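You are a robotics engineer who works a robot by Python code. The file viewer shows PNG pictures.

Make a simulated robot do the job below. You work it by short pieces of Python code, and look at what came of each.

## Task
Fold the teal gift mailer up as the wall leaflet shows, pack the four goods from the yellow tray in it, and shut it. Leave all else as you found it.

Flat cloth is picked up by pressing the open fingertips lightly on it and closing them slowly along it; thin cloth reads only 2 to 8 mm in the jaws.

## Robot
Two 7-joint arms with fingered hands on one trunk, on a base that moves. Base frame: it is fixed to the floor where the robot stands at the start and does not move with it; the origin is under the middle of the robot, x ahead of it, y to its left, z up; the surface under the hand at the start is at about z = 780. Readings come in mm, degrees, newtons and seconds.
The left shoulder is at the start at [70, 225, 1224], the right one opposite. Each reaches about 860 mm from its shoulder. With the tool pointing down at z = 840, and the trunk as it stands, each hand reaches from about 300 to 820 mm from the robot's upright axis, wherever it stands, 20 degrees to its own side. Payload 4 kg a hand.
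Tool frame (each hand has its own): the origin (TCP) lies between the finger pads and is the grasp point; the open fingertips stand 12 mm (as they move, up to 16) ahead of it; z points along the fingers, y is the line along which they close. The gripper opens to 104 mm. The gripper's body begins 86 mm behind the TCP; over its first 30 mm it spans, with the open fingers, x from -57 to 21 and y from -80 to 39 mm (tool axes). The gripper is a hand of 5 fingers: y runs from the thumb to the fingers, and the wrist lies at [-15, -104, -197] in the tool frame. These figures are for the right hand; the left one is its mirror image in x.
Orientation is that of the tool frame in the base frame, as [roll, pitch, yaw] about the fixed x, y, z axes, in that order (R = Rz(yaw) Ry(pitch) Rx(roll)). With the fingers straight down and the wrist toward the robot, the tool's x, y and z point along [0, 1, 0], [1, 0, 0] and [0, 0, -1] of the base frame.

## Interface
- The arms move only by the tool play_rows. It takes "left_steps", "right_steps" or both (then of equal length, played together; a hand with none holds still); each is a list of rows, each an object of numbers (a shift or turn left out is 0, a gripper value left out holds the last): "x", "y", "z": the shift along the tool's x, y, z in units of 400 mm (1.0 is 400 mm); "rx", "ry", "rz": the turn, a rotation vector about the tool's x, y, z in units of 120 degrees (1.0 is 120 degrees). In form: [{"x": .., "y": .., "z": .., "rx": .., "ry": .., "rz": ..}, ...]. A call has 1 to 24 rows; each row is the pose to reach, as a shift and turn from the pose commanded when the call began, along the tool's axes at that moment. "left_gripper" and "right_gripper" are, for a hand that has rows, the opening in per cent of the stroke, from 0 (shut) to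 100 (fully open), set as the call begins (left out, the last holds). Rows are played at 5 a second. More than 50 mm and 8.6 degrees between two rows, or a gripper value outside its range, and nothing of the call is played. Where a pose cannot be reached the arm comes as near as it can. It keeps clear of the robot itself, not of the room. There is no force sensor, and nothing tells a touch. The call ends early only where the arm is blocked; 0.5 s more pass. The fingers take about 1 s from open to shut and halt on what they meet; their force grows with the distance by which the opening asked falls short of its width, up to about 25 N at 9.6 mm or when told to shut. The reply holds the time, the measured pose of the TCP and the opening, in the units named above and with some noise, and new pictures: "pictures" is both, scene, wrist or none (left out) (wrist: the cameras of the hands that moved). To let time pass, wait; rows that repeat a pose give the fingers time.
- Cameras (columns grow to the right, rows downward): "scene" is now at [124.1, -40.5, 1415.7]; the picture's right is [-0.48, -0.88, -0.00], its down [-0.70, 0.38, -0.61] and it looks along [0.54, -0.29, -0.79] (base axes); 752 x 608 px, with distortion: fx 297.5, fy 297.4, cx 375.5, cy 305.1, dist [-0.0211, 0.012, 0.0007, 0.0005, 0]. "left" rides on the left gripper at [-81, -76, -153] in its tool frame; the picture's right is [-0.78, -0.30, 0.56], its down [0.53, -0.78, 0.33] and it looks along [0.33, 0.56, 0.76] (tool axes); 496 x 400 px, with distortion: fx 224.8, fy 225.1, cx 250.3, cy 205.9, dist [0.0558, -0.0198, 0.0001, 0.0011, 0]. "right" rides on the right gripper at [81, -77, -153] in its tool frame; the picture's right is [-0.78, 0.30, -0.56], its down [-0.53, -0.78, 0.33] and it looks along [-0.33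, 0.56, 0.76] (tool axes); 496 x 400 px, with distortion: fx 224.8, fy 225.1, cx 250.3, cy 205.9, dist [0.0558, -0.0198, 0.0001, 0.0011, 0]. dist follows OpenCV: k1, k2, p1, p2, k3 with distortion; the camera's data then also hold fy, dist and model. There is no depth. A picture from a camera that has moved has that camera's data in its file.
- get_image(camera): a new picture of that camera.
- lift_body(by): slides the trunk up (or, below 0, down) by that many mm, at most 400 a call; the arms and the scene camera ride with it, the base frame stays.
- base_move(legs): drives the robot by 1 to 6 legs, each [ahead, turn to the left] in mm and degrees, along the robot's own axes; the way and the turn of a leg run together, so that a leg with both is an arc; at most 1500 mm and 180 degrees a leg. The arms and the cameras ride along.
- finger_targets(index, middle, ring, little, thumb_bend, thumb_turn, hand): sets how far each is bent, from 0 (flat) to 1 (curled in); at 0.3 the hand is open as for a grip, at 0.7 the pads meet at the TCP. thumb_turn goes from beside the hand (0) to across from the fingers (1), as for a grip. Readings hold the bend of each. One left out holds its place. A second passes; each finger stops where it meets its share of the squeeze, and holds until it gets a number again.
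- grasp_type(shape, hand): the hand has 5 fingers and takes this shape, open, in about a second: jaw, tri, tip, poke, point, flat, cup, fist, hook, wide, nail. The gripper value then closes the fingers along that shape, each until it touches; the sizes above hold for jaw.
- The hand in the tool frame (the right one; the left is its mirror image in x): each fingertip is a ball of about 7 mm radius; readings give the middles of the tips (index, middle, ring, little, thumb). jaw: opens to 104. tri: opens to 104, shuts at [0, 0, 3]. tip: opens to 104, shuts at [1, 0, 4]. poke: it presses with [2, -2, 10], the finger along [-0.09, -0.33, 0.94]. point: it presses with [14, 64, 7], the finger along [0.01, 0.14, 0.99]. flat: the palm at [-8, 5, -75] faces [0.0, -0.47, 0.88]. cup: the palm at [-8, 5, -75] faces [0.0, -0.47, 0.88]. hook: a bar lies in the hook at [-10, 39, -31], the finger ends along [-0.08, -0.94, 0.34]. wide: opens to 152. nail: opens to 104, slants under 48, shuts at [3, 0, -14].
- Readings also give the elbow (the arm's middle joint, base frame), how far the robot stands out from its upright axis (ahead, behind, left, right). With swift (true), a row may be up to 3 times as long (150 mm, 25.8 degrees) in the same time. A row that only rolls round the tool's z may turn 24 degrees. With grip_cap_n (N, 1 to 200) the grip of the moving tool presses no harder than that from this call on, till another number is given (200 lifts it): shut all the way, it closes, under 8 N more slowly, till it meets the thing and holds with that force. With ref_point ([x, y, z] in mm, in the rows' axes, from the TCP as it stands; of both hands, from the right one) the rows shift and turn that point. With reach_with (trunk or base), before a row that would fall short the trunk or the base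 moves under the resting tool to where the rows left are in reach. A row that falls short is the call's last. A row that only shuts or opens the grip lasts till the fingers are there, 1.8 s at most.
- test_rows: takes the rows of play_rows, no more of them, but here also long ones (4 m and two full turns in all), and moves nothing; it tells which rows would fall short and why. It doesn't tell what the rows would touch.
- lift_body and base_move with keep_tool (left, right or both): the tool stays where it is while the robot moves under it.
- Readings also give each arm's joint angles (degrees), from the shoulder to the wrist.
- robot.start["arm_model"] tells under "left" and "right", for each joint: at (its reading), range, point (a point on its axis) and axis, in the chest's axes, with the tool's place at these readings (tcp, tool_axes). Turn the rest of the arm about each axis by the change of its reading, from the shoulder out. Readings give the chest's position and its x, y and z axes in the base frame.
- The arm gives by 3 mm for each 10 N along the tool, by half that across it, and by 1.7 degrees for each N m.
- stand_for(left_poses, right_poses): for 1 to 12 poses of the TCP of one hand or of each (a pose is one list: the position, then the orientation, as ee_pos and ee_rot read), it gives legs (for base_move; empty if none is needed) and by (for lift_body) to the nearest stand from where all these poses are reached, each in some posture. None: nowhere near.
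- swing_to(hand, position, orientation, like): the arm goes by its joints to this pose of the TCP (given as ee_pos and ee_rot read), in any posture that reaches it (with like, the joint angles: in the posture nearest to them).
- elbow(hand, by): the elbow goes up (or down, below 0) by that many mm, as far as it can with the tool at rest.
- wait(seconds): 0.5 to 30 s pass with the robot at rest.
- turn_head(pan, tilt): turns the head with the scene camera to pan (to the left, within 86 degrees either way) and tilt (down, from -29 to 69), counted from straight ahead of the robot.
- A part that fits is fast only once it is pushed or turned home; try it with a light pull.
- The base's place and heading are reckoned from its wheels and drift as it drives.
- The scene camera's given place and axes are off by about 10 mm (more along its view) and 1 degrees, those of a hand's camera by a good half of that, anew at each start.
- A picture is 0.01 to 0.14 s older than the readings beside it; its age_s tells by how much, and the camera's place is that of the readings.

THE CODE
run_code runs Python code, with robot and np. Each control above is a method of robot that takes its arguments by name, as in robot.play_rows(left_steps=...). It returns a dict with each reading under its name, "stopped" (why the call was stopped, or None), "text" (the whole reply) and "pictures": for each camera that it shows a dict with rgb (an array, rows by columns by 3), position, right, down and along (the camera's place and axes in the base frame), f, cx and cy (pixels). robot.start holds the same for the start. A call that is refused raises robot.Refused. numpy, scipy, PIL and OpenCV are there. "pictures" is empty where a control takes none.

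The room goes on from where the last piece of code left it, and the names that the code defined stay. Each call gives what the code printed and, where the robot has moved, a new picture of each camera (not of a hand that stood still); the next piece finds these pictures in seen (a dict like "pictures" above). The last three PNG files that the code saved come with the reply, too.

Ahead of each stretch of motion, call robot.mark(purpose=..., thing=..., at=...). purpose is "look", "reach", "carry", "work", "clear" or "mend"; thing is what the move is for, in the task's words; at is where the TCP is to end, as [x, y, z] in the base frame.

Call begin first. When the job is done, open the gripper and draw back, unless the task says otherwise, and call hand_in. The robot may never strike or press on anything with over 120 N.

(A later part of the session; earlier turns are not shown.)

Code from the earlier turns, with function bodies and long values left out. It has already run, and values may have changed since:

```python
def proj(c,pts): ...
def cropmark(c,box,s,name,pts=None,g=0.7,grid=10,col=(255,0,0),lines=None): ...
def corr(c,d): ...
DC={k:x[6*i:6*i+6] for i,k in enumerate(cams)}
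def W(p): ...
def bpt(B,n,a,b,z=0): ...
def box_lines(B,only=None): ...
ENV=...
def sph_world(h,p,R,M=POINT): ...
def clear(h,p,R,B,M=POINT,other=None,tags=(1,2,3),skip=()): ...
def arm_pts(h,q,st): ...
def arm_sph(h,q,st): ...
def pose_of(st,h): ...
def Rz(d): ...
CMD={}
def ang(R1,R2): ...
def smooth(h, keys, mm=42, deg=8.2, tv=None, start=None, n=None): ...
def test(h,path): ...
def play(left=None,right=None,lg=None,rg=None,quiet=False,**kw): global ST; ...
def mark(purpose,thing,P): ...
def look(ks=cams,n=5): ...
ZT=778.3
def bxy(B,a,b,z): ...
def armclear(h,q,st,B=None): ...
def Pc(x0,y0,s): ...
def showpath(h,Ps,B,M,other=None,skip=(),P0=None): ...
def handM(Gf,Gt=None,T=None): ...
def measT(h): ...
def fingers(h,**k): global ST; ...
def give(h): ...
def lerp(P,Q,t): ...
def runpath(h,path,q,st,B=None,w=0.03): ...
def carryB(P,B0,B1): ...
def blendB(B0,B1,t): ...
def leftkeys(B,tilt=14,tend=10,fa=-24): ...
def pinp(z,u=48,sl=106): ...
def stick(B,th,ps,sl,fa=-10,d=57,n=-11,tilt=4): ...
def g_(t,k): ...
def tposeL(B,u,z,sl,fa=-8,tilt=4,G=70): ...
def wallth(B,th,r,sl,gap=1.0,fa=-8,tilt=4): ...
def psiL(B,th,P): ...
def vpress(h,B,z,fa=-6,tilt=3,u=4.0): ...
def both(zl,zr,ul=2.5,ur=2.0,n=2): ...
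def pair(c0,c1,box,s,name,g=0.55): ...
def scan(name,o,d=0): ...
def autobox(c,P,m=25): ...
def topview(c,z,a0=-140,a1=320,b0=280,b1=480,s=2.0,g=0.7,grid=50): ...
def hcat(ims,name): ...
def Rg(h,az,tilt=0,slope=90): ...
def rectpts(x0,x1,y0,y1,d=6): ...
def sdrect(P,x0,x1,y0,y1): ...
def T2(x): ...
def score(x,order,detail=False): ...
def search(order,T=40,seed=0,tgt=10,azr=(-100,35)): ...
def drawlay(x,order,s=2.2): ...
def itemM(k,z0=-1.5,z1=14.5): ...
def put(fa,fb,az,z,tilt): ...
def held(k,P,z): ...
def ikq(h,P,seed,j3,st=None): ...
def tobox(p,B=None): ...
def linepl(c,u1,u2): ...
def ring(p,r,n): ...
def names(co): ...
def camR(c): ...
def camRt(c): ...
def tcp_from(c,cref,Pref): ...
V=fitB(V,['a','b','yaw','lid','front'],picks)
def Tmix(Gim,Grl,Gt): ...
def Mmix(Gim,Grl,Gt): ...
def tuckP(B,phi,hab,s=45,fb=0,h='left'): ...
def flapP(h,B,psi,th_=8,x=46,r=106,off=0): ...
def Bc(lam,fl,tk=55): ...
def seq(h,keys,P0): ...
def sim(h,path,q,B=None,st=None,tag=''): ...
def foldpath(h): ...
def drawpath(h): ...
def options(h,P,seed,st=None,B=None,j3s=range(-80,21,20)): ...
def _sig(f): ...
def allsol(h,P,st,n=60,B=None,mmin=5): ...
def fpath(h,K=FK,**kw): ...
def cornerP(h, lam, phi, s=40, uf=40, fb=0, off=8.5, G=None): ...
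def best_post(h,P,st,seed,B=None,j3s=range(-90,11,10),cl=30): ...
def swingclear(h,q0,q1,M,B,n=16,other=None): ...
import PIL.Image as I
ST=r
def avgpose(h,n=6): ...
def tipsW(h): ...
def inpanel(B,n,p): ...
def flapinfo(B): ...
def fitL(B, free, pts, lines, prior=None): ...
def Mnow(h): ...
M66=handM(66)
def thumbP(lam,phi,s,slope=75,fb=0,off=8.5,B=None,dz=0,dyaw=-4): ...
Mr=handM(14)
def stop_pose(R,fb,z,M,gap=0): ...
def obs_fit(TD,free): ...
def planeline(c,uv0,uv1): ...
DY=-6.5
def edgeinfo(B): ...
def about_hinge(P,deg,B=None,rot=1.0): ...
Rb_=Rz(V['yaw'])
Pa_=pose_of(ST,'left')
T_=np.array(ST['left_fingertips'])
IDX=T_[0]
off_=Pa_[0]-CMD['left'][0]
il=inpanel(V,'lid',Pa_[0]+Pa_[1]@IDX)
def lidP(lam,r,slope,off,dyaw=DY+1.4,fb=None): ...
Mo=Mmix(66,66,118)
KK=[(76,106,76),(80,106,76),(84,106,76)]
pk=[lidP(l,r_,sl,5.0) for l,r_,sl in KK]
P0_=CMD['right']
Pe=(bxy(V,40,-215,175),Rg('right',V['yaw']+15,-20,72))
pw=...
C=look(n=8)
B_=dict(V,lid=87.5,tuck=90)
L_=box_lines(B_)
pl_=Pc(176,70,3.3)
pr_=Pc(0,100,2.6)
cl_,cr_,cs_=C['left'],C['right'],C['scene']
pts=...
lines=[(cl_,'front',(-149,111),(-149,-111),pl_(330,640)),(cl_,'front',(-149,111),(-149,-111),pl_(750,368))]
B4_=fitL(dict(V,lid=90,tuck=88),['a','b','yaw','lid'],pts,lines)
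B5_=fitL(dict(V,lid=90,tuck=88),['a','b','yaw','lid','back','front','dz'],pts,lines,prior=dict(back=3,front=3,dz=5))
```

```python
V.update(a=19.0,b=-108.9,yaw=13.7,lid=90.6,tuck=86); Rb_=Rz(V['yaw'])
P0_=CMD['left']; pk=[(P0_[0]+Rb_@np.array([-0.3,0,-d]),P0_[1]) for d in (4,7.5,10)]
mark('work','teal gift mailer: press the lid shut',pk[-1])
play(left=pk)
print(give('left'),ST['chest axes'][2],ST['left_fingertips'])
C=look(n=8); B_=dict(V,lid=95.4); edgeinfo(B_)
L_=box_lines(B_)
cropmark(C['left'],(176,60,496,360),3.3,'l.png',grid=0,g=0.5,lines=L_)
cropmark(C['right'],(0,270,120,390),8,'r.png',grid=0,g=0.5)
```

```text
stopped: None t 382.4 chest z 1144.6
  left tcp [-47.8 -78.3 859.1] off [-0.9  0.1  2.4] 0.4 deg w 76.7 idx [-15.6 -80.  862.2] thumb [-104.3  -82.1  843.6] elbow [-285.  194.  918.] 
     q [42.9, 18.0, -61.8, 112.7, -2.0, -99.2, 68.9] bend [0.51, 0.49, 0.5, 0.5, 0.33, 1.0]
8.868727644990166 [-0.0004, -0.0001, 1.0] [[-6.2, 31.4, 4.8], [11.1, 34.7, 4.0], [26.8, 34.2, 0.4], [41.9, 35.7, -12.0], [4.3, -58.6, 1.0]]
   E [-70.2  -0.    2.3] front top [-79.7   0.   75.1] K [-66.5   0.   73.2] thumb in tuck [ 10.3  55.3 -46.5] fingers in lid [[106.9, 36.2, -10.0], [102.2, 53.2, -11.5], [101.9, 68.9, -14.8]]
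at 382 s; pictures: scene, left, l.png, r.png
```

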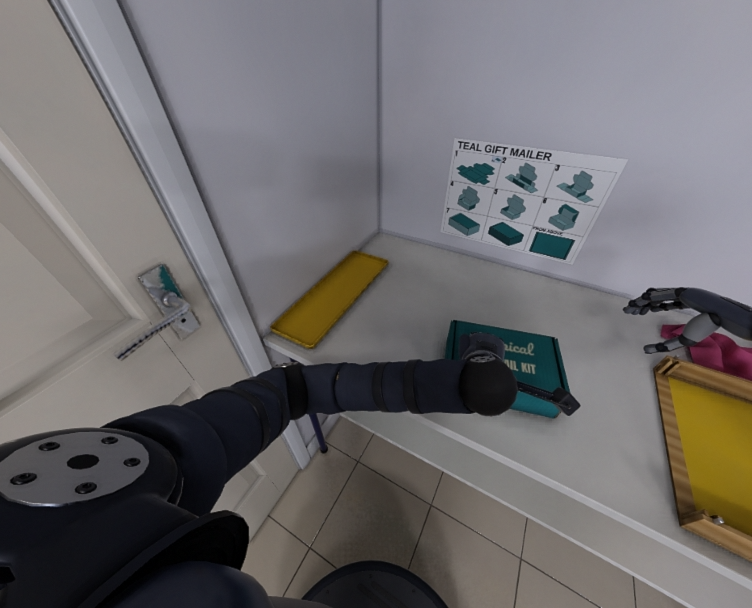

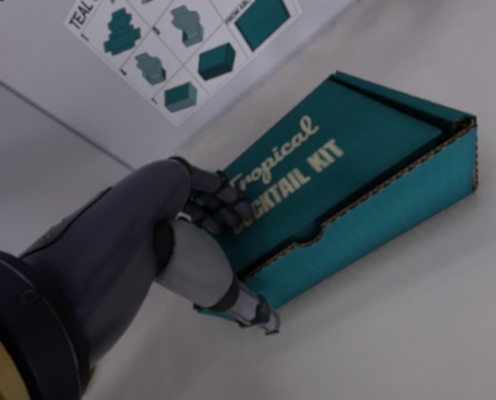

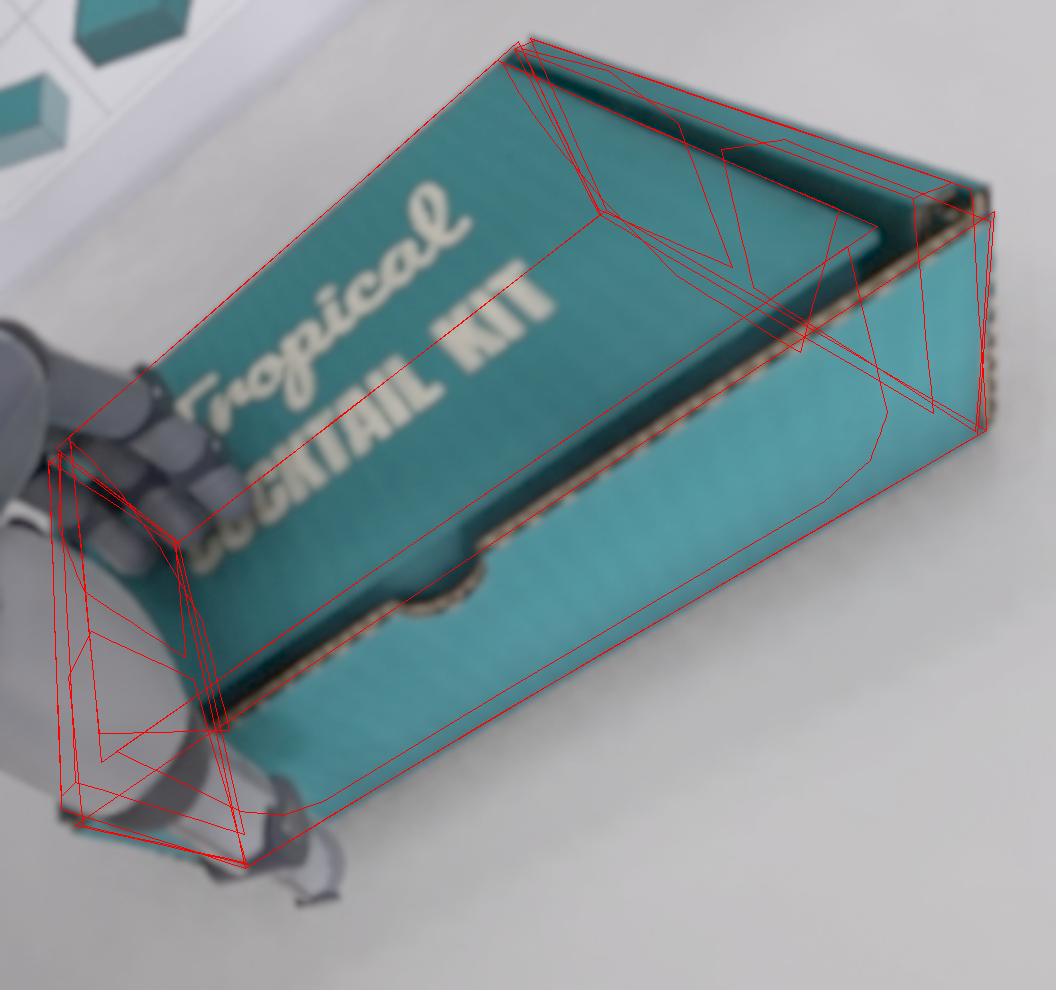

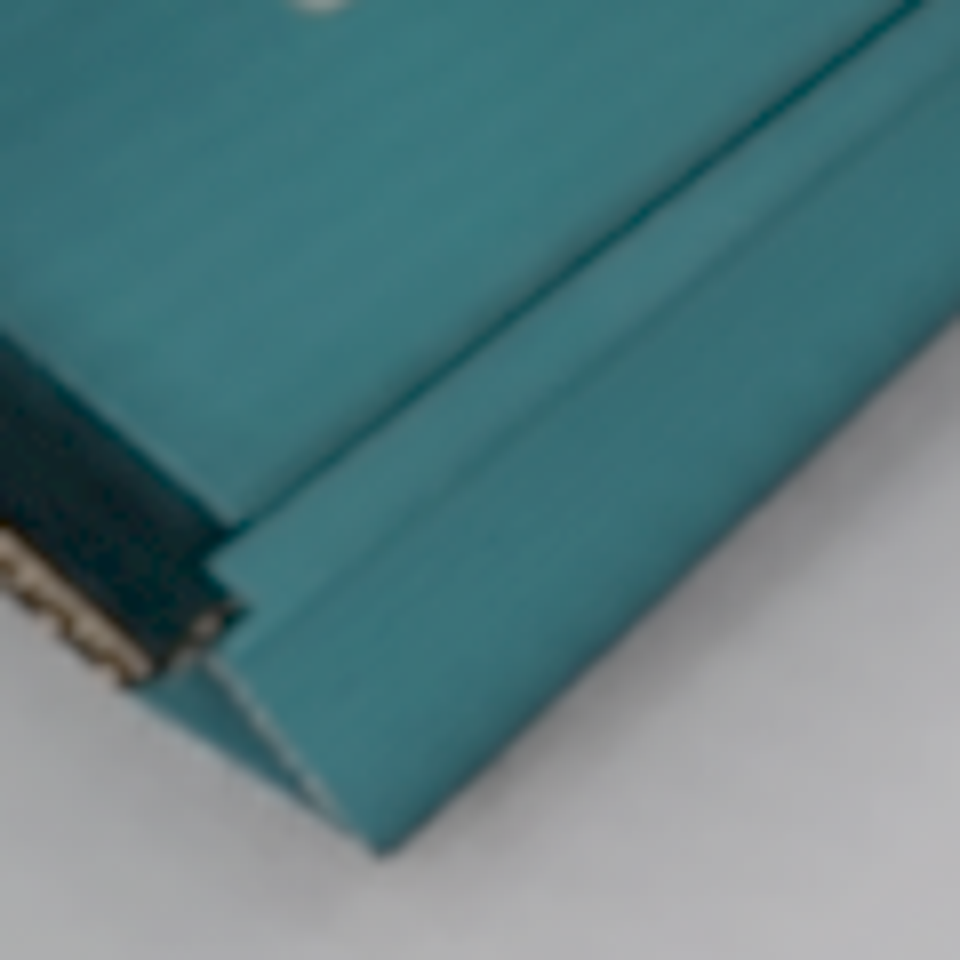

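```python
V.update(lid=95.4); P0_=CMD['left']
for dest,az,sl in (((10,60,950),10,55),((-10,45,945),12,58),((20,80,950),15,50)):
    Pe=(np.array(dest,float),Rg('left',az,0,sl))
    pw=smooth('left',[(P0_[0]+np.array([-3,4,32]),P0_[1]),(P0_[0]+np.array([8,55,72]),lerp(P0_,Pe,0.5)[1]),Pe],mm=40,deg=8.0)
    Qs,wm,c_,dq=runpath('left',pw,np.array(ST['left_joint angles']),ST,V)
    print(dest,len(pw),'margin %.0f'%wm,c_,[arm_pts('left',q,ST)[1].round().tolist() for q in Qs[[len(Qs)//2,-1]]],[clear('left',*p,V,handM(118),tags=(0,1,2,3))[0][:2] for p in pw])
```

```text
(10, 60, 950) 6 margin 11 (34, 'handle') [[-296.0, 267.0, 945.0], [-318.0, 305.0, 955.0]] [(29.9, 'front'), (37.0, 'front'), (41.1, 'inL'), (48.9, 'outL'), (62.9, 'outL'), (72.6, 'outL')]
(-10, 45, 945) 6 margin 11 (52, 'handle') [[-288.0, 250.0, 941.0], [-311.0, 289.0, 947.0]] [(29.0, 'front'), (36.7, 'front'), (41.3, 'front'), (44.4, 'inL'), (54.8, 'outL'), (63.3, 'outL')]
(20, 80, 950) 7 margin 10 (40, 'handle') [[-293.0, 251.0, 936.0], [-325.0, 303.0, 946.0]] [(29.4, 'front'), (35.6, 'front'), (38.5, 'front'), (41.8, 'inL'), (54.0, 'outL'), (68.8, 'outL'), (79.4, 'outL')]
at 382 s; pictures: none, as the robot has not moved
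```

```python
best=None
for dest,az,sl in (((-95,-45,940),0,35),((-85,-30,945),-5,30),((-105,-50,935),5,30)):
    Pe=(np.array(dest,float),Rg('left',az,0,sl))
    pw=smooth('left',[(P0_[0]+np.array([-4,2,30]),lerp(P0_,Pe,0.1)[1]),(P0_[0]+np.array([-20,14,62]),lerp(P0_,Pe,0.5)[1]),Pe],mm=40,deg=8.3)
    Qs,wm,c_,dq=runpath('left',pw,np.array(ST['left_joint angles']),ST,V)
    print(dest,len(pw),'margin %.0f'%wm,c_,[arm_pts('left',q,ST)[1].round().tolist() for q in Qs[[len(Qs)//2,-1]]],Qs[-1].round(),[clear('left',*p,V,handM(118),tags=(0,1,2,3))[0][:2] for p in pw])
    if best is None: best=pw
print(test('left',best))
```

```text
(-95, -45, 940) 6 margin 13 (75, 'torso') [[-318.0, 240.0, 907.0], [-358.0, 269.0, 896.0]] [ 30.  32. -72. 131. -51. -84.  74.] [(28.9, 'front'), (36.3, 'front'), (41.3, 'front'), (45.7, 'front'), (49.6, 'front'), (51.6, 'front')]
(-85, -30, 945) 7 margin 13 (60, 'handle') [[-318.0, 245.0, 910.0], [-374.0, 305.0, 911.0]] [ 28.  39. -70. 131. -54. -74.  81.] [(28.2, 'front'), (34.4, 'front'), (37.9, 'front'), (39.9, 'front'), (40.9, 'front'), (40.9, 'front'), (40.4, 'front')]
(-105, -50, 935) 7 margin 14 (73, 'torso') [[-312.0, 221.0, 903.0], [-373.0, 245.0, 874.0]] [ 26.  27. -73. 127. -63. -87.  74.] [(28.0, 'front'), (34.2, 'front'), (37.9, 'front'), (40.8, 'front'), (44.9, 'front'), (49.8, 'front'), (53.4, 'front')]
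every row is in reach
at 382 s; pictures: scene
```

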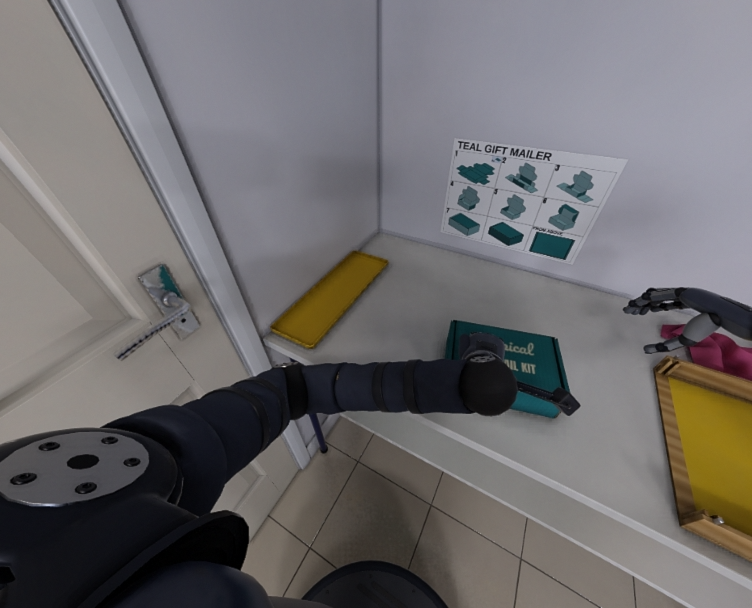

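```python
Pe=(np.array([-135,-70,955.]),Rg('left',12,0,26))
pw=smooth('left',[(P0_[0]+np.array([-4,0,30]),lerp(P0_,Pe,0.1)[1]),(P0_[0]+np.array([-28,4,66]),lerp(P0_,Pe,0.5)[1]),Pe],mm=40,deg=8.3)
Qs,wm,c_,dq=runpath('left',pw,np.array(ST['left_joint angles']),ST,V)
eb=np.array([arm_pts('left',q,ST)[1] for q in Qs]); print(len(pw),wm,c_,eb.round().tolist(),[clear('left',*p,V,handM(118),tags=(0,1,2,3))[0][:2] for p in pw]); t_=test('left',pw); print(t_)
if eb[:,1].max()<245 and 'every row' in t_:
    mark('clear','teal gift mailer',Pe)
    play(left=pw,lg=66)
    print(ST['stands out'],armclear('left',np.array(ST['left_joint angles']),ST,V))
C=look(n=8); L_=box_lines(V)
cropmark(C['scene'],(420,300,620,440),5.5,'s.png',grid=0,g=0.55)
cropmark(C['right'],(0,130,240,400),3.8,'r.png',grid=0,g=0.5,lines=L_)
cropmark(C['left'],(126,130,496,400),2.8,'l.png',grid=0,g=0.5)
```

```text
7 11.435144613020324 (44, 'torso') [[-280.0, 192.0, 921.0], [-284.0, 193.0, 918.0], [-294.0, 193.0, 908.0], [-310.0, 193.0, 894.0], [-332.0, 192.0, 878.0], [-359.0, 192.0, 862.0], [-383.0, 192.0, 850.0]] [(28.7, 'front'), (36.9, 'front'), (43.9, 'front'), (52.4, 'front'), (63.8, 'front'), (77.8, 'front'), (88.8, 'front')]
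every row is in reach
stopped: None t 384.4 chest z 1144.7
  left tcp [-136.7  -68.5  953.9] off [-1.7  1.5 -1.1] 0.3 deg w 96.0 idx [-107.8  -68.7 1003.2] thumb [-159.3  -73.1  900.1] elbow [-358.  199.  862.] 
     q [27.3, 18.6, -80.5, 125.7, -73.2, -99.1, 68.5] bend [0.32, 0.32, 0.32, 0.35, 0.33, 0.97]
[764.0, 270.0, 378.0, 518.0] [(48, 'torso'), (160, 'handle')]
at 384 s; pictures: scene, left, s.png, r.png, l.png
```

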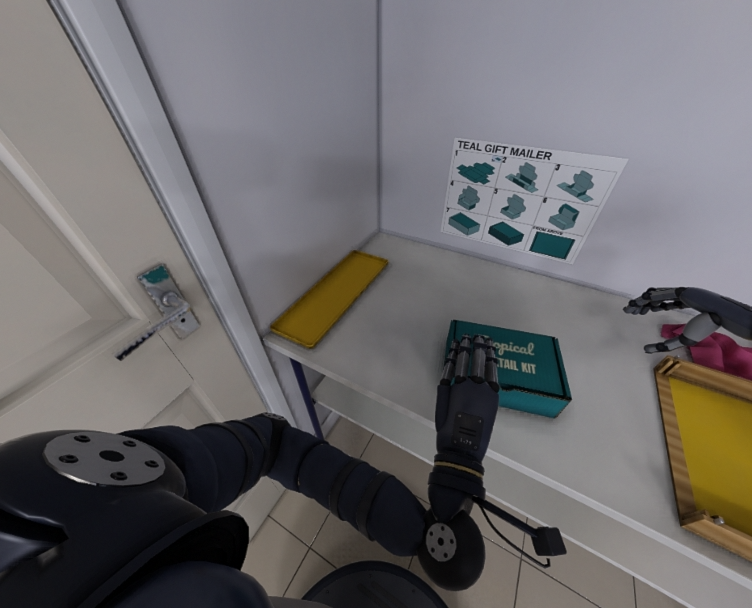

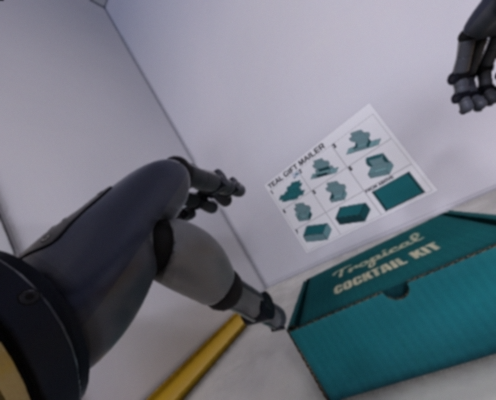

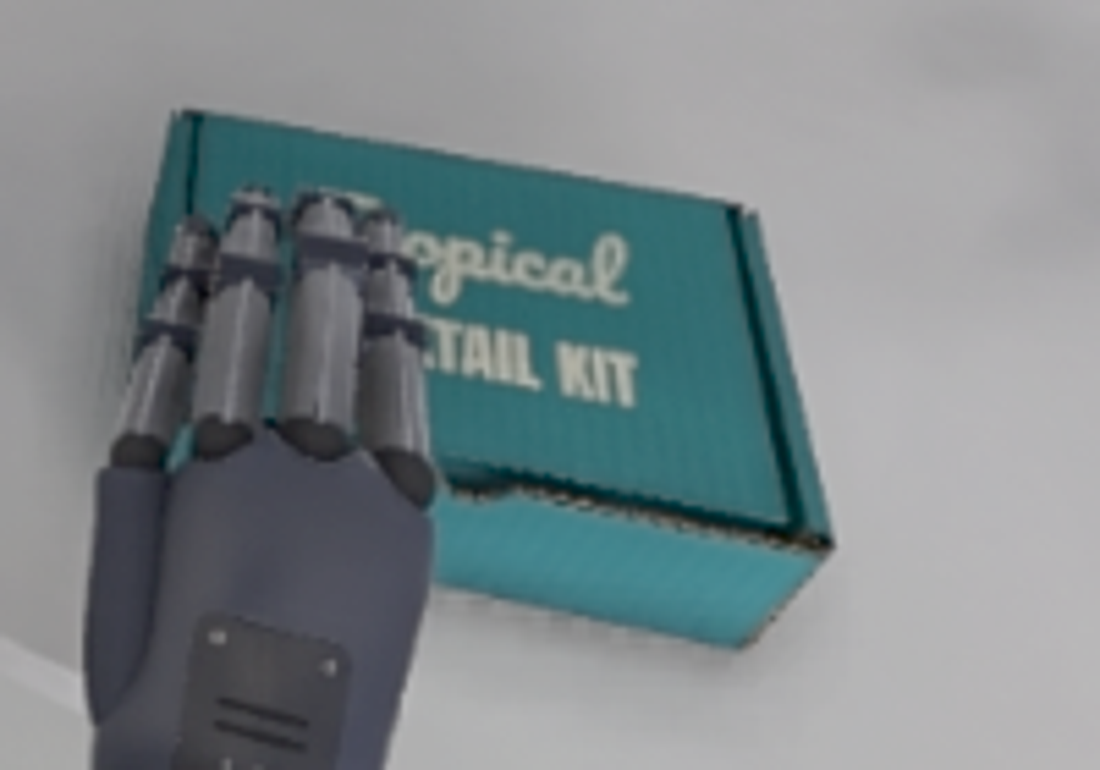

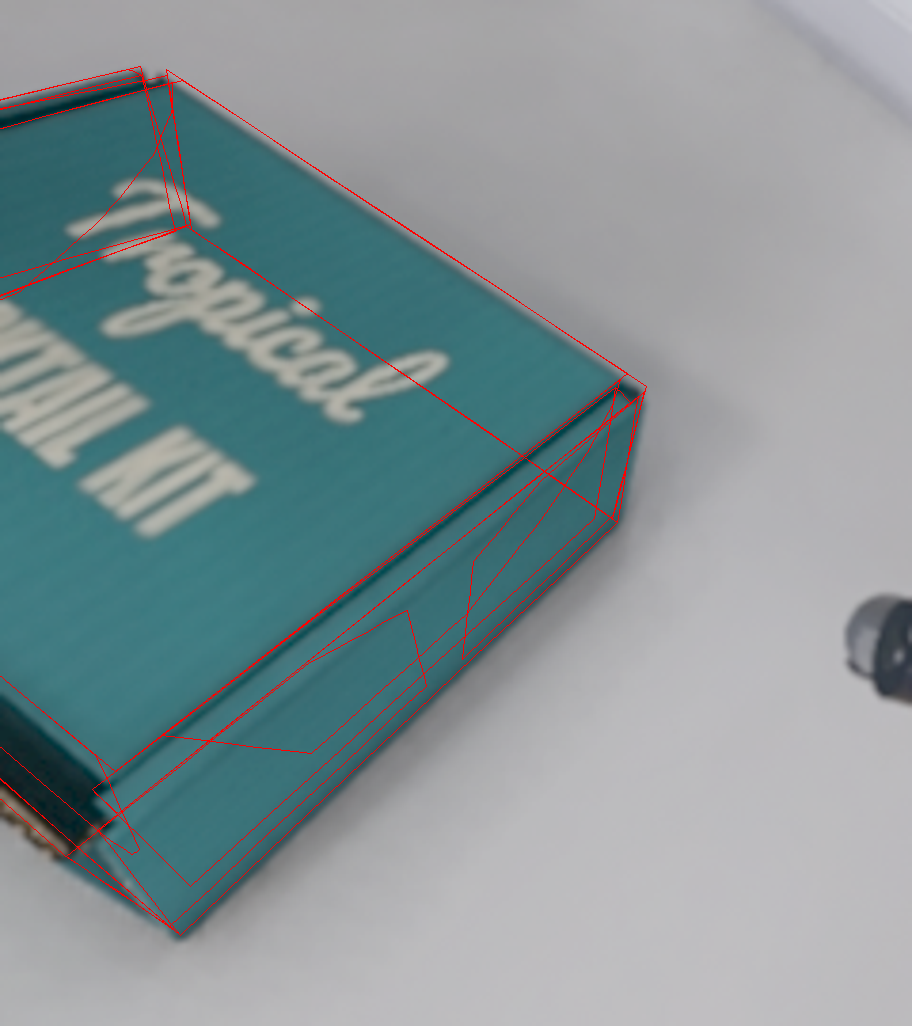

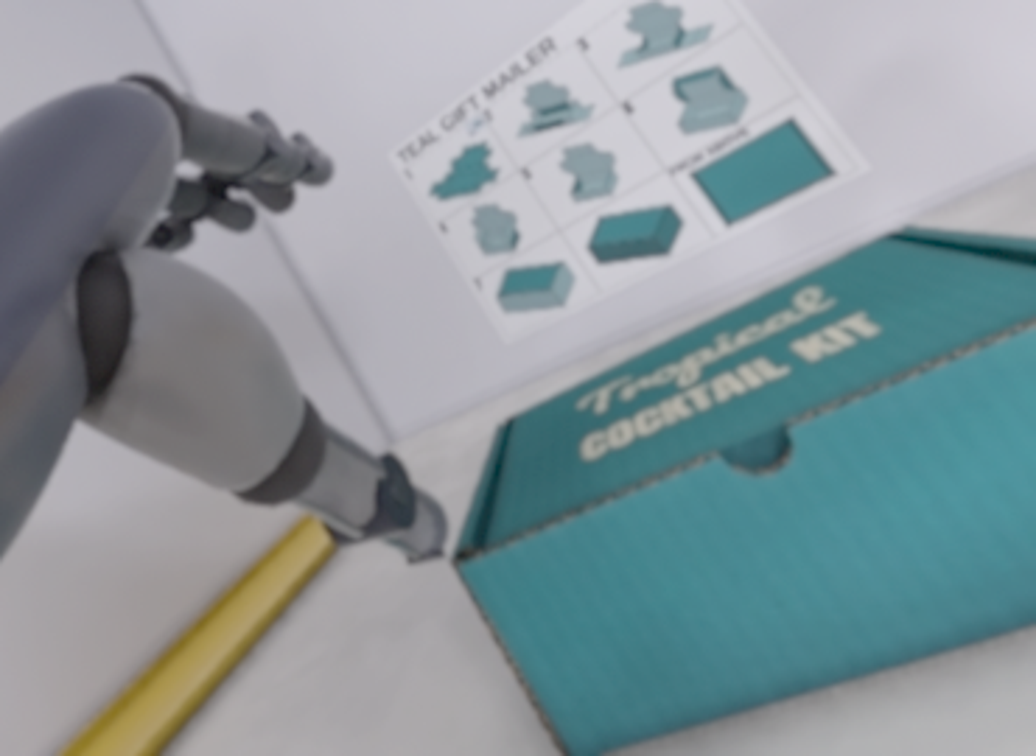

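```python
Ca=C
r=robot.wait(seconds=4); ST=r
C=look(n=8)
pair(Ca['right'],C['right'],(0,290,90,390),6,'r.png')
def tv(c,name):
    a=np.arange(470,-170,-1.0); b=np.arange(460,-700,-1.0); A_,B__=np.meshgrid(a,b,indexing='ij')
    P_=np.c_[A_.ravel(),B__.ravel(),np.full(A_.size,ZT+5)]
    uv=proj(c,W(P_)).astype(np.float32).reshape(*A_.shape,2)
    import cv2; return cv2.remap(np.asarray(c['rgb']),uv[...,0],uv[...,1],cv2.INTER_LINEAR)
c0=corr(robot.start['pictures']['scene'],DC['scene'])
I.fromarray(np.vstack([tv(c0,0),tv(C['scene'],1)])).save('a.png')
```

```text
at 388 s; pictures: scene, r.png, a.png
```

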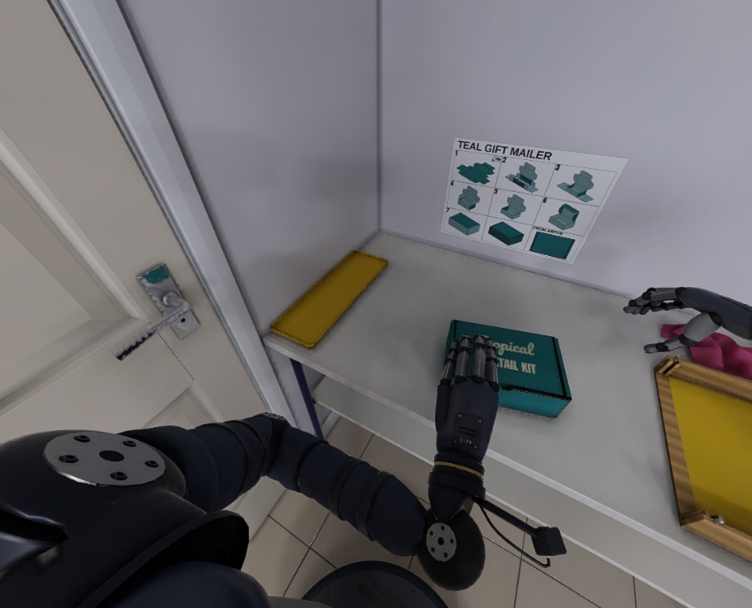

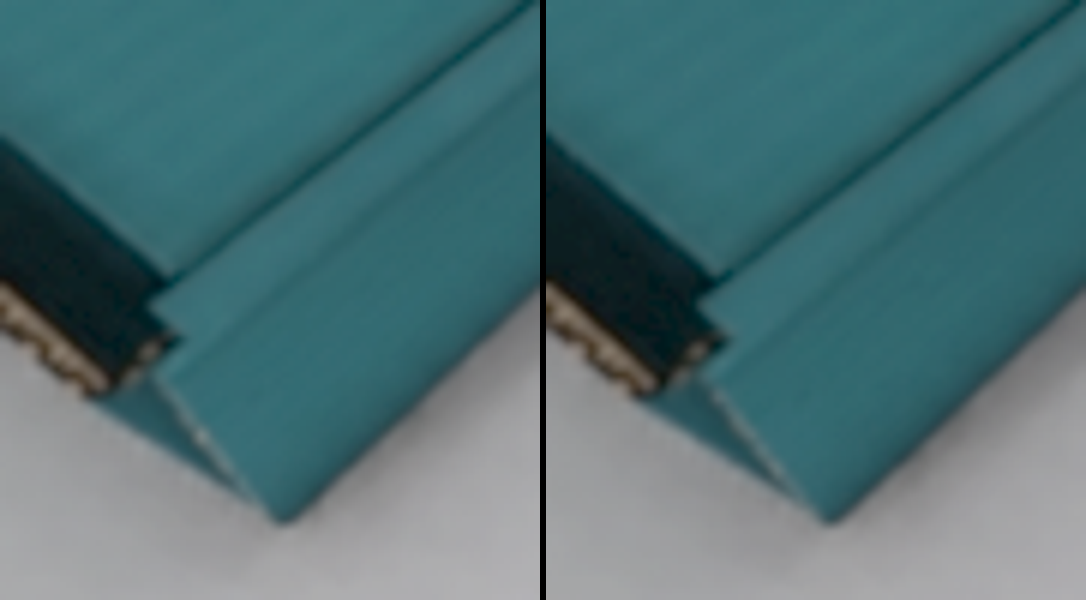

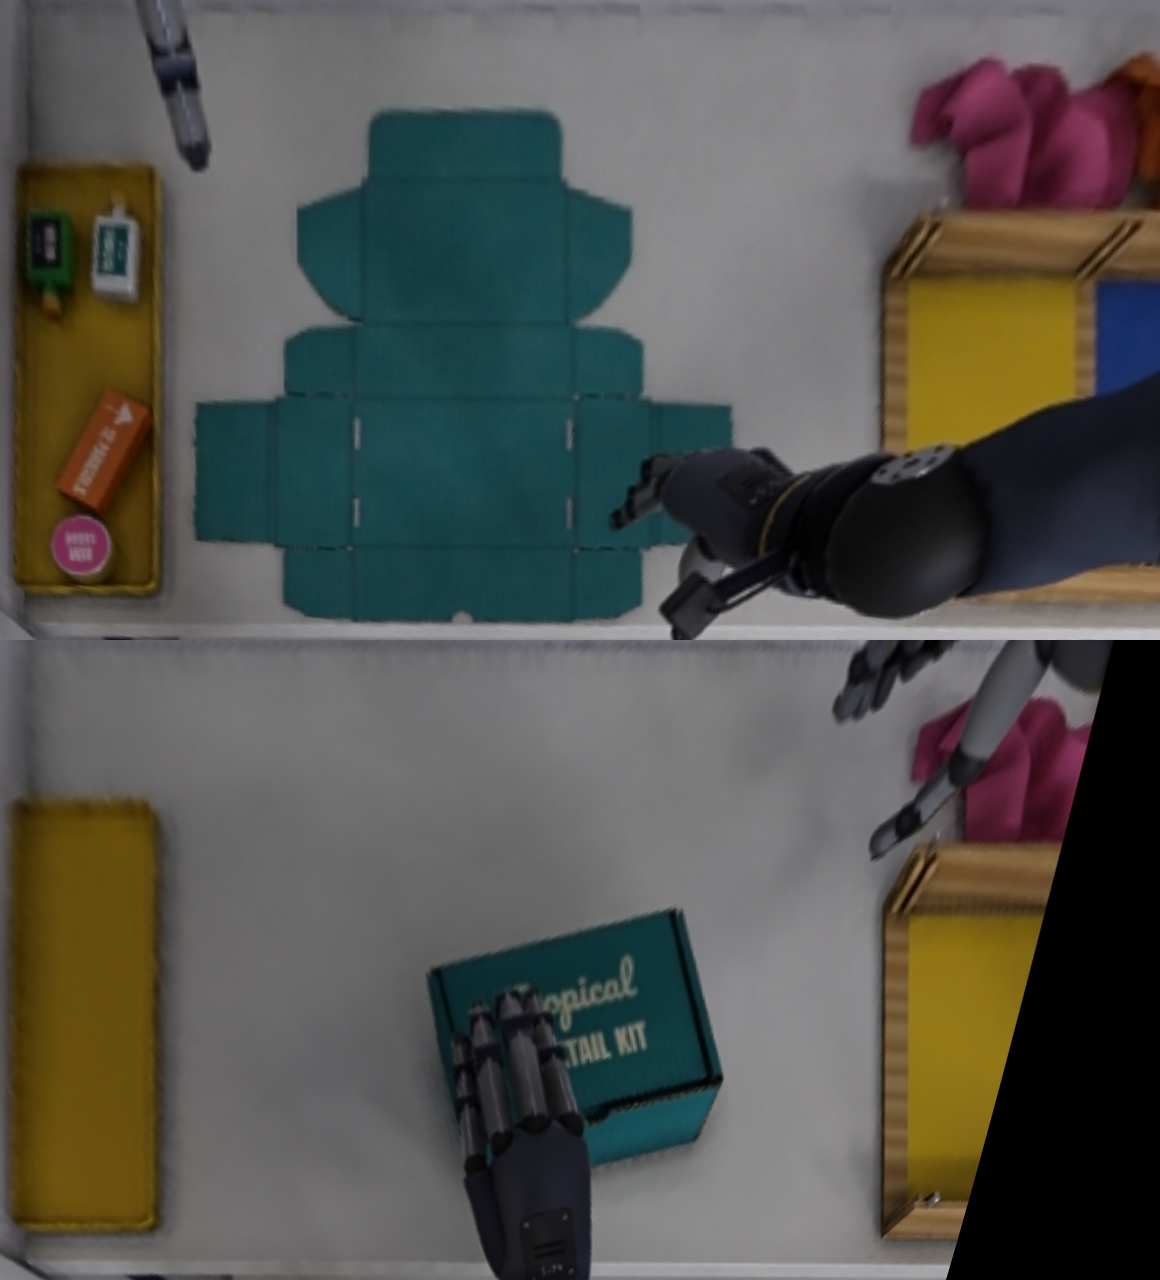

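Request:
hand_in()

```text
Handed in.
```

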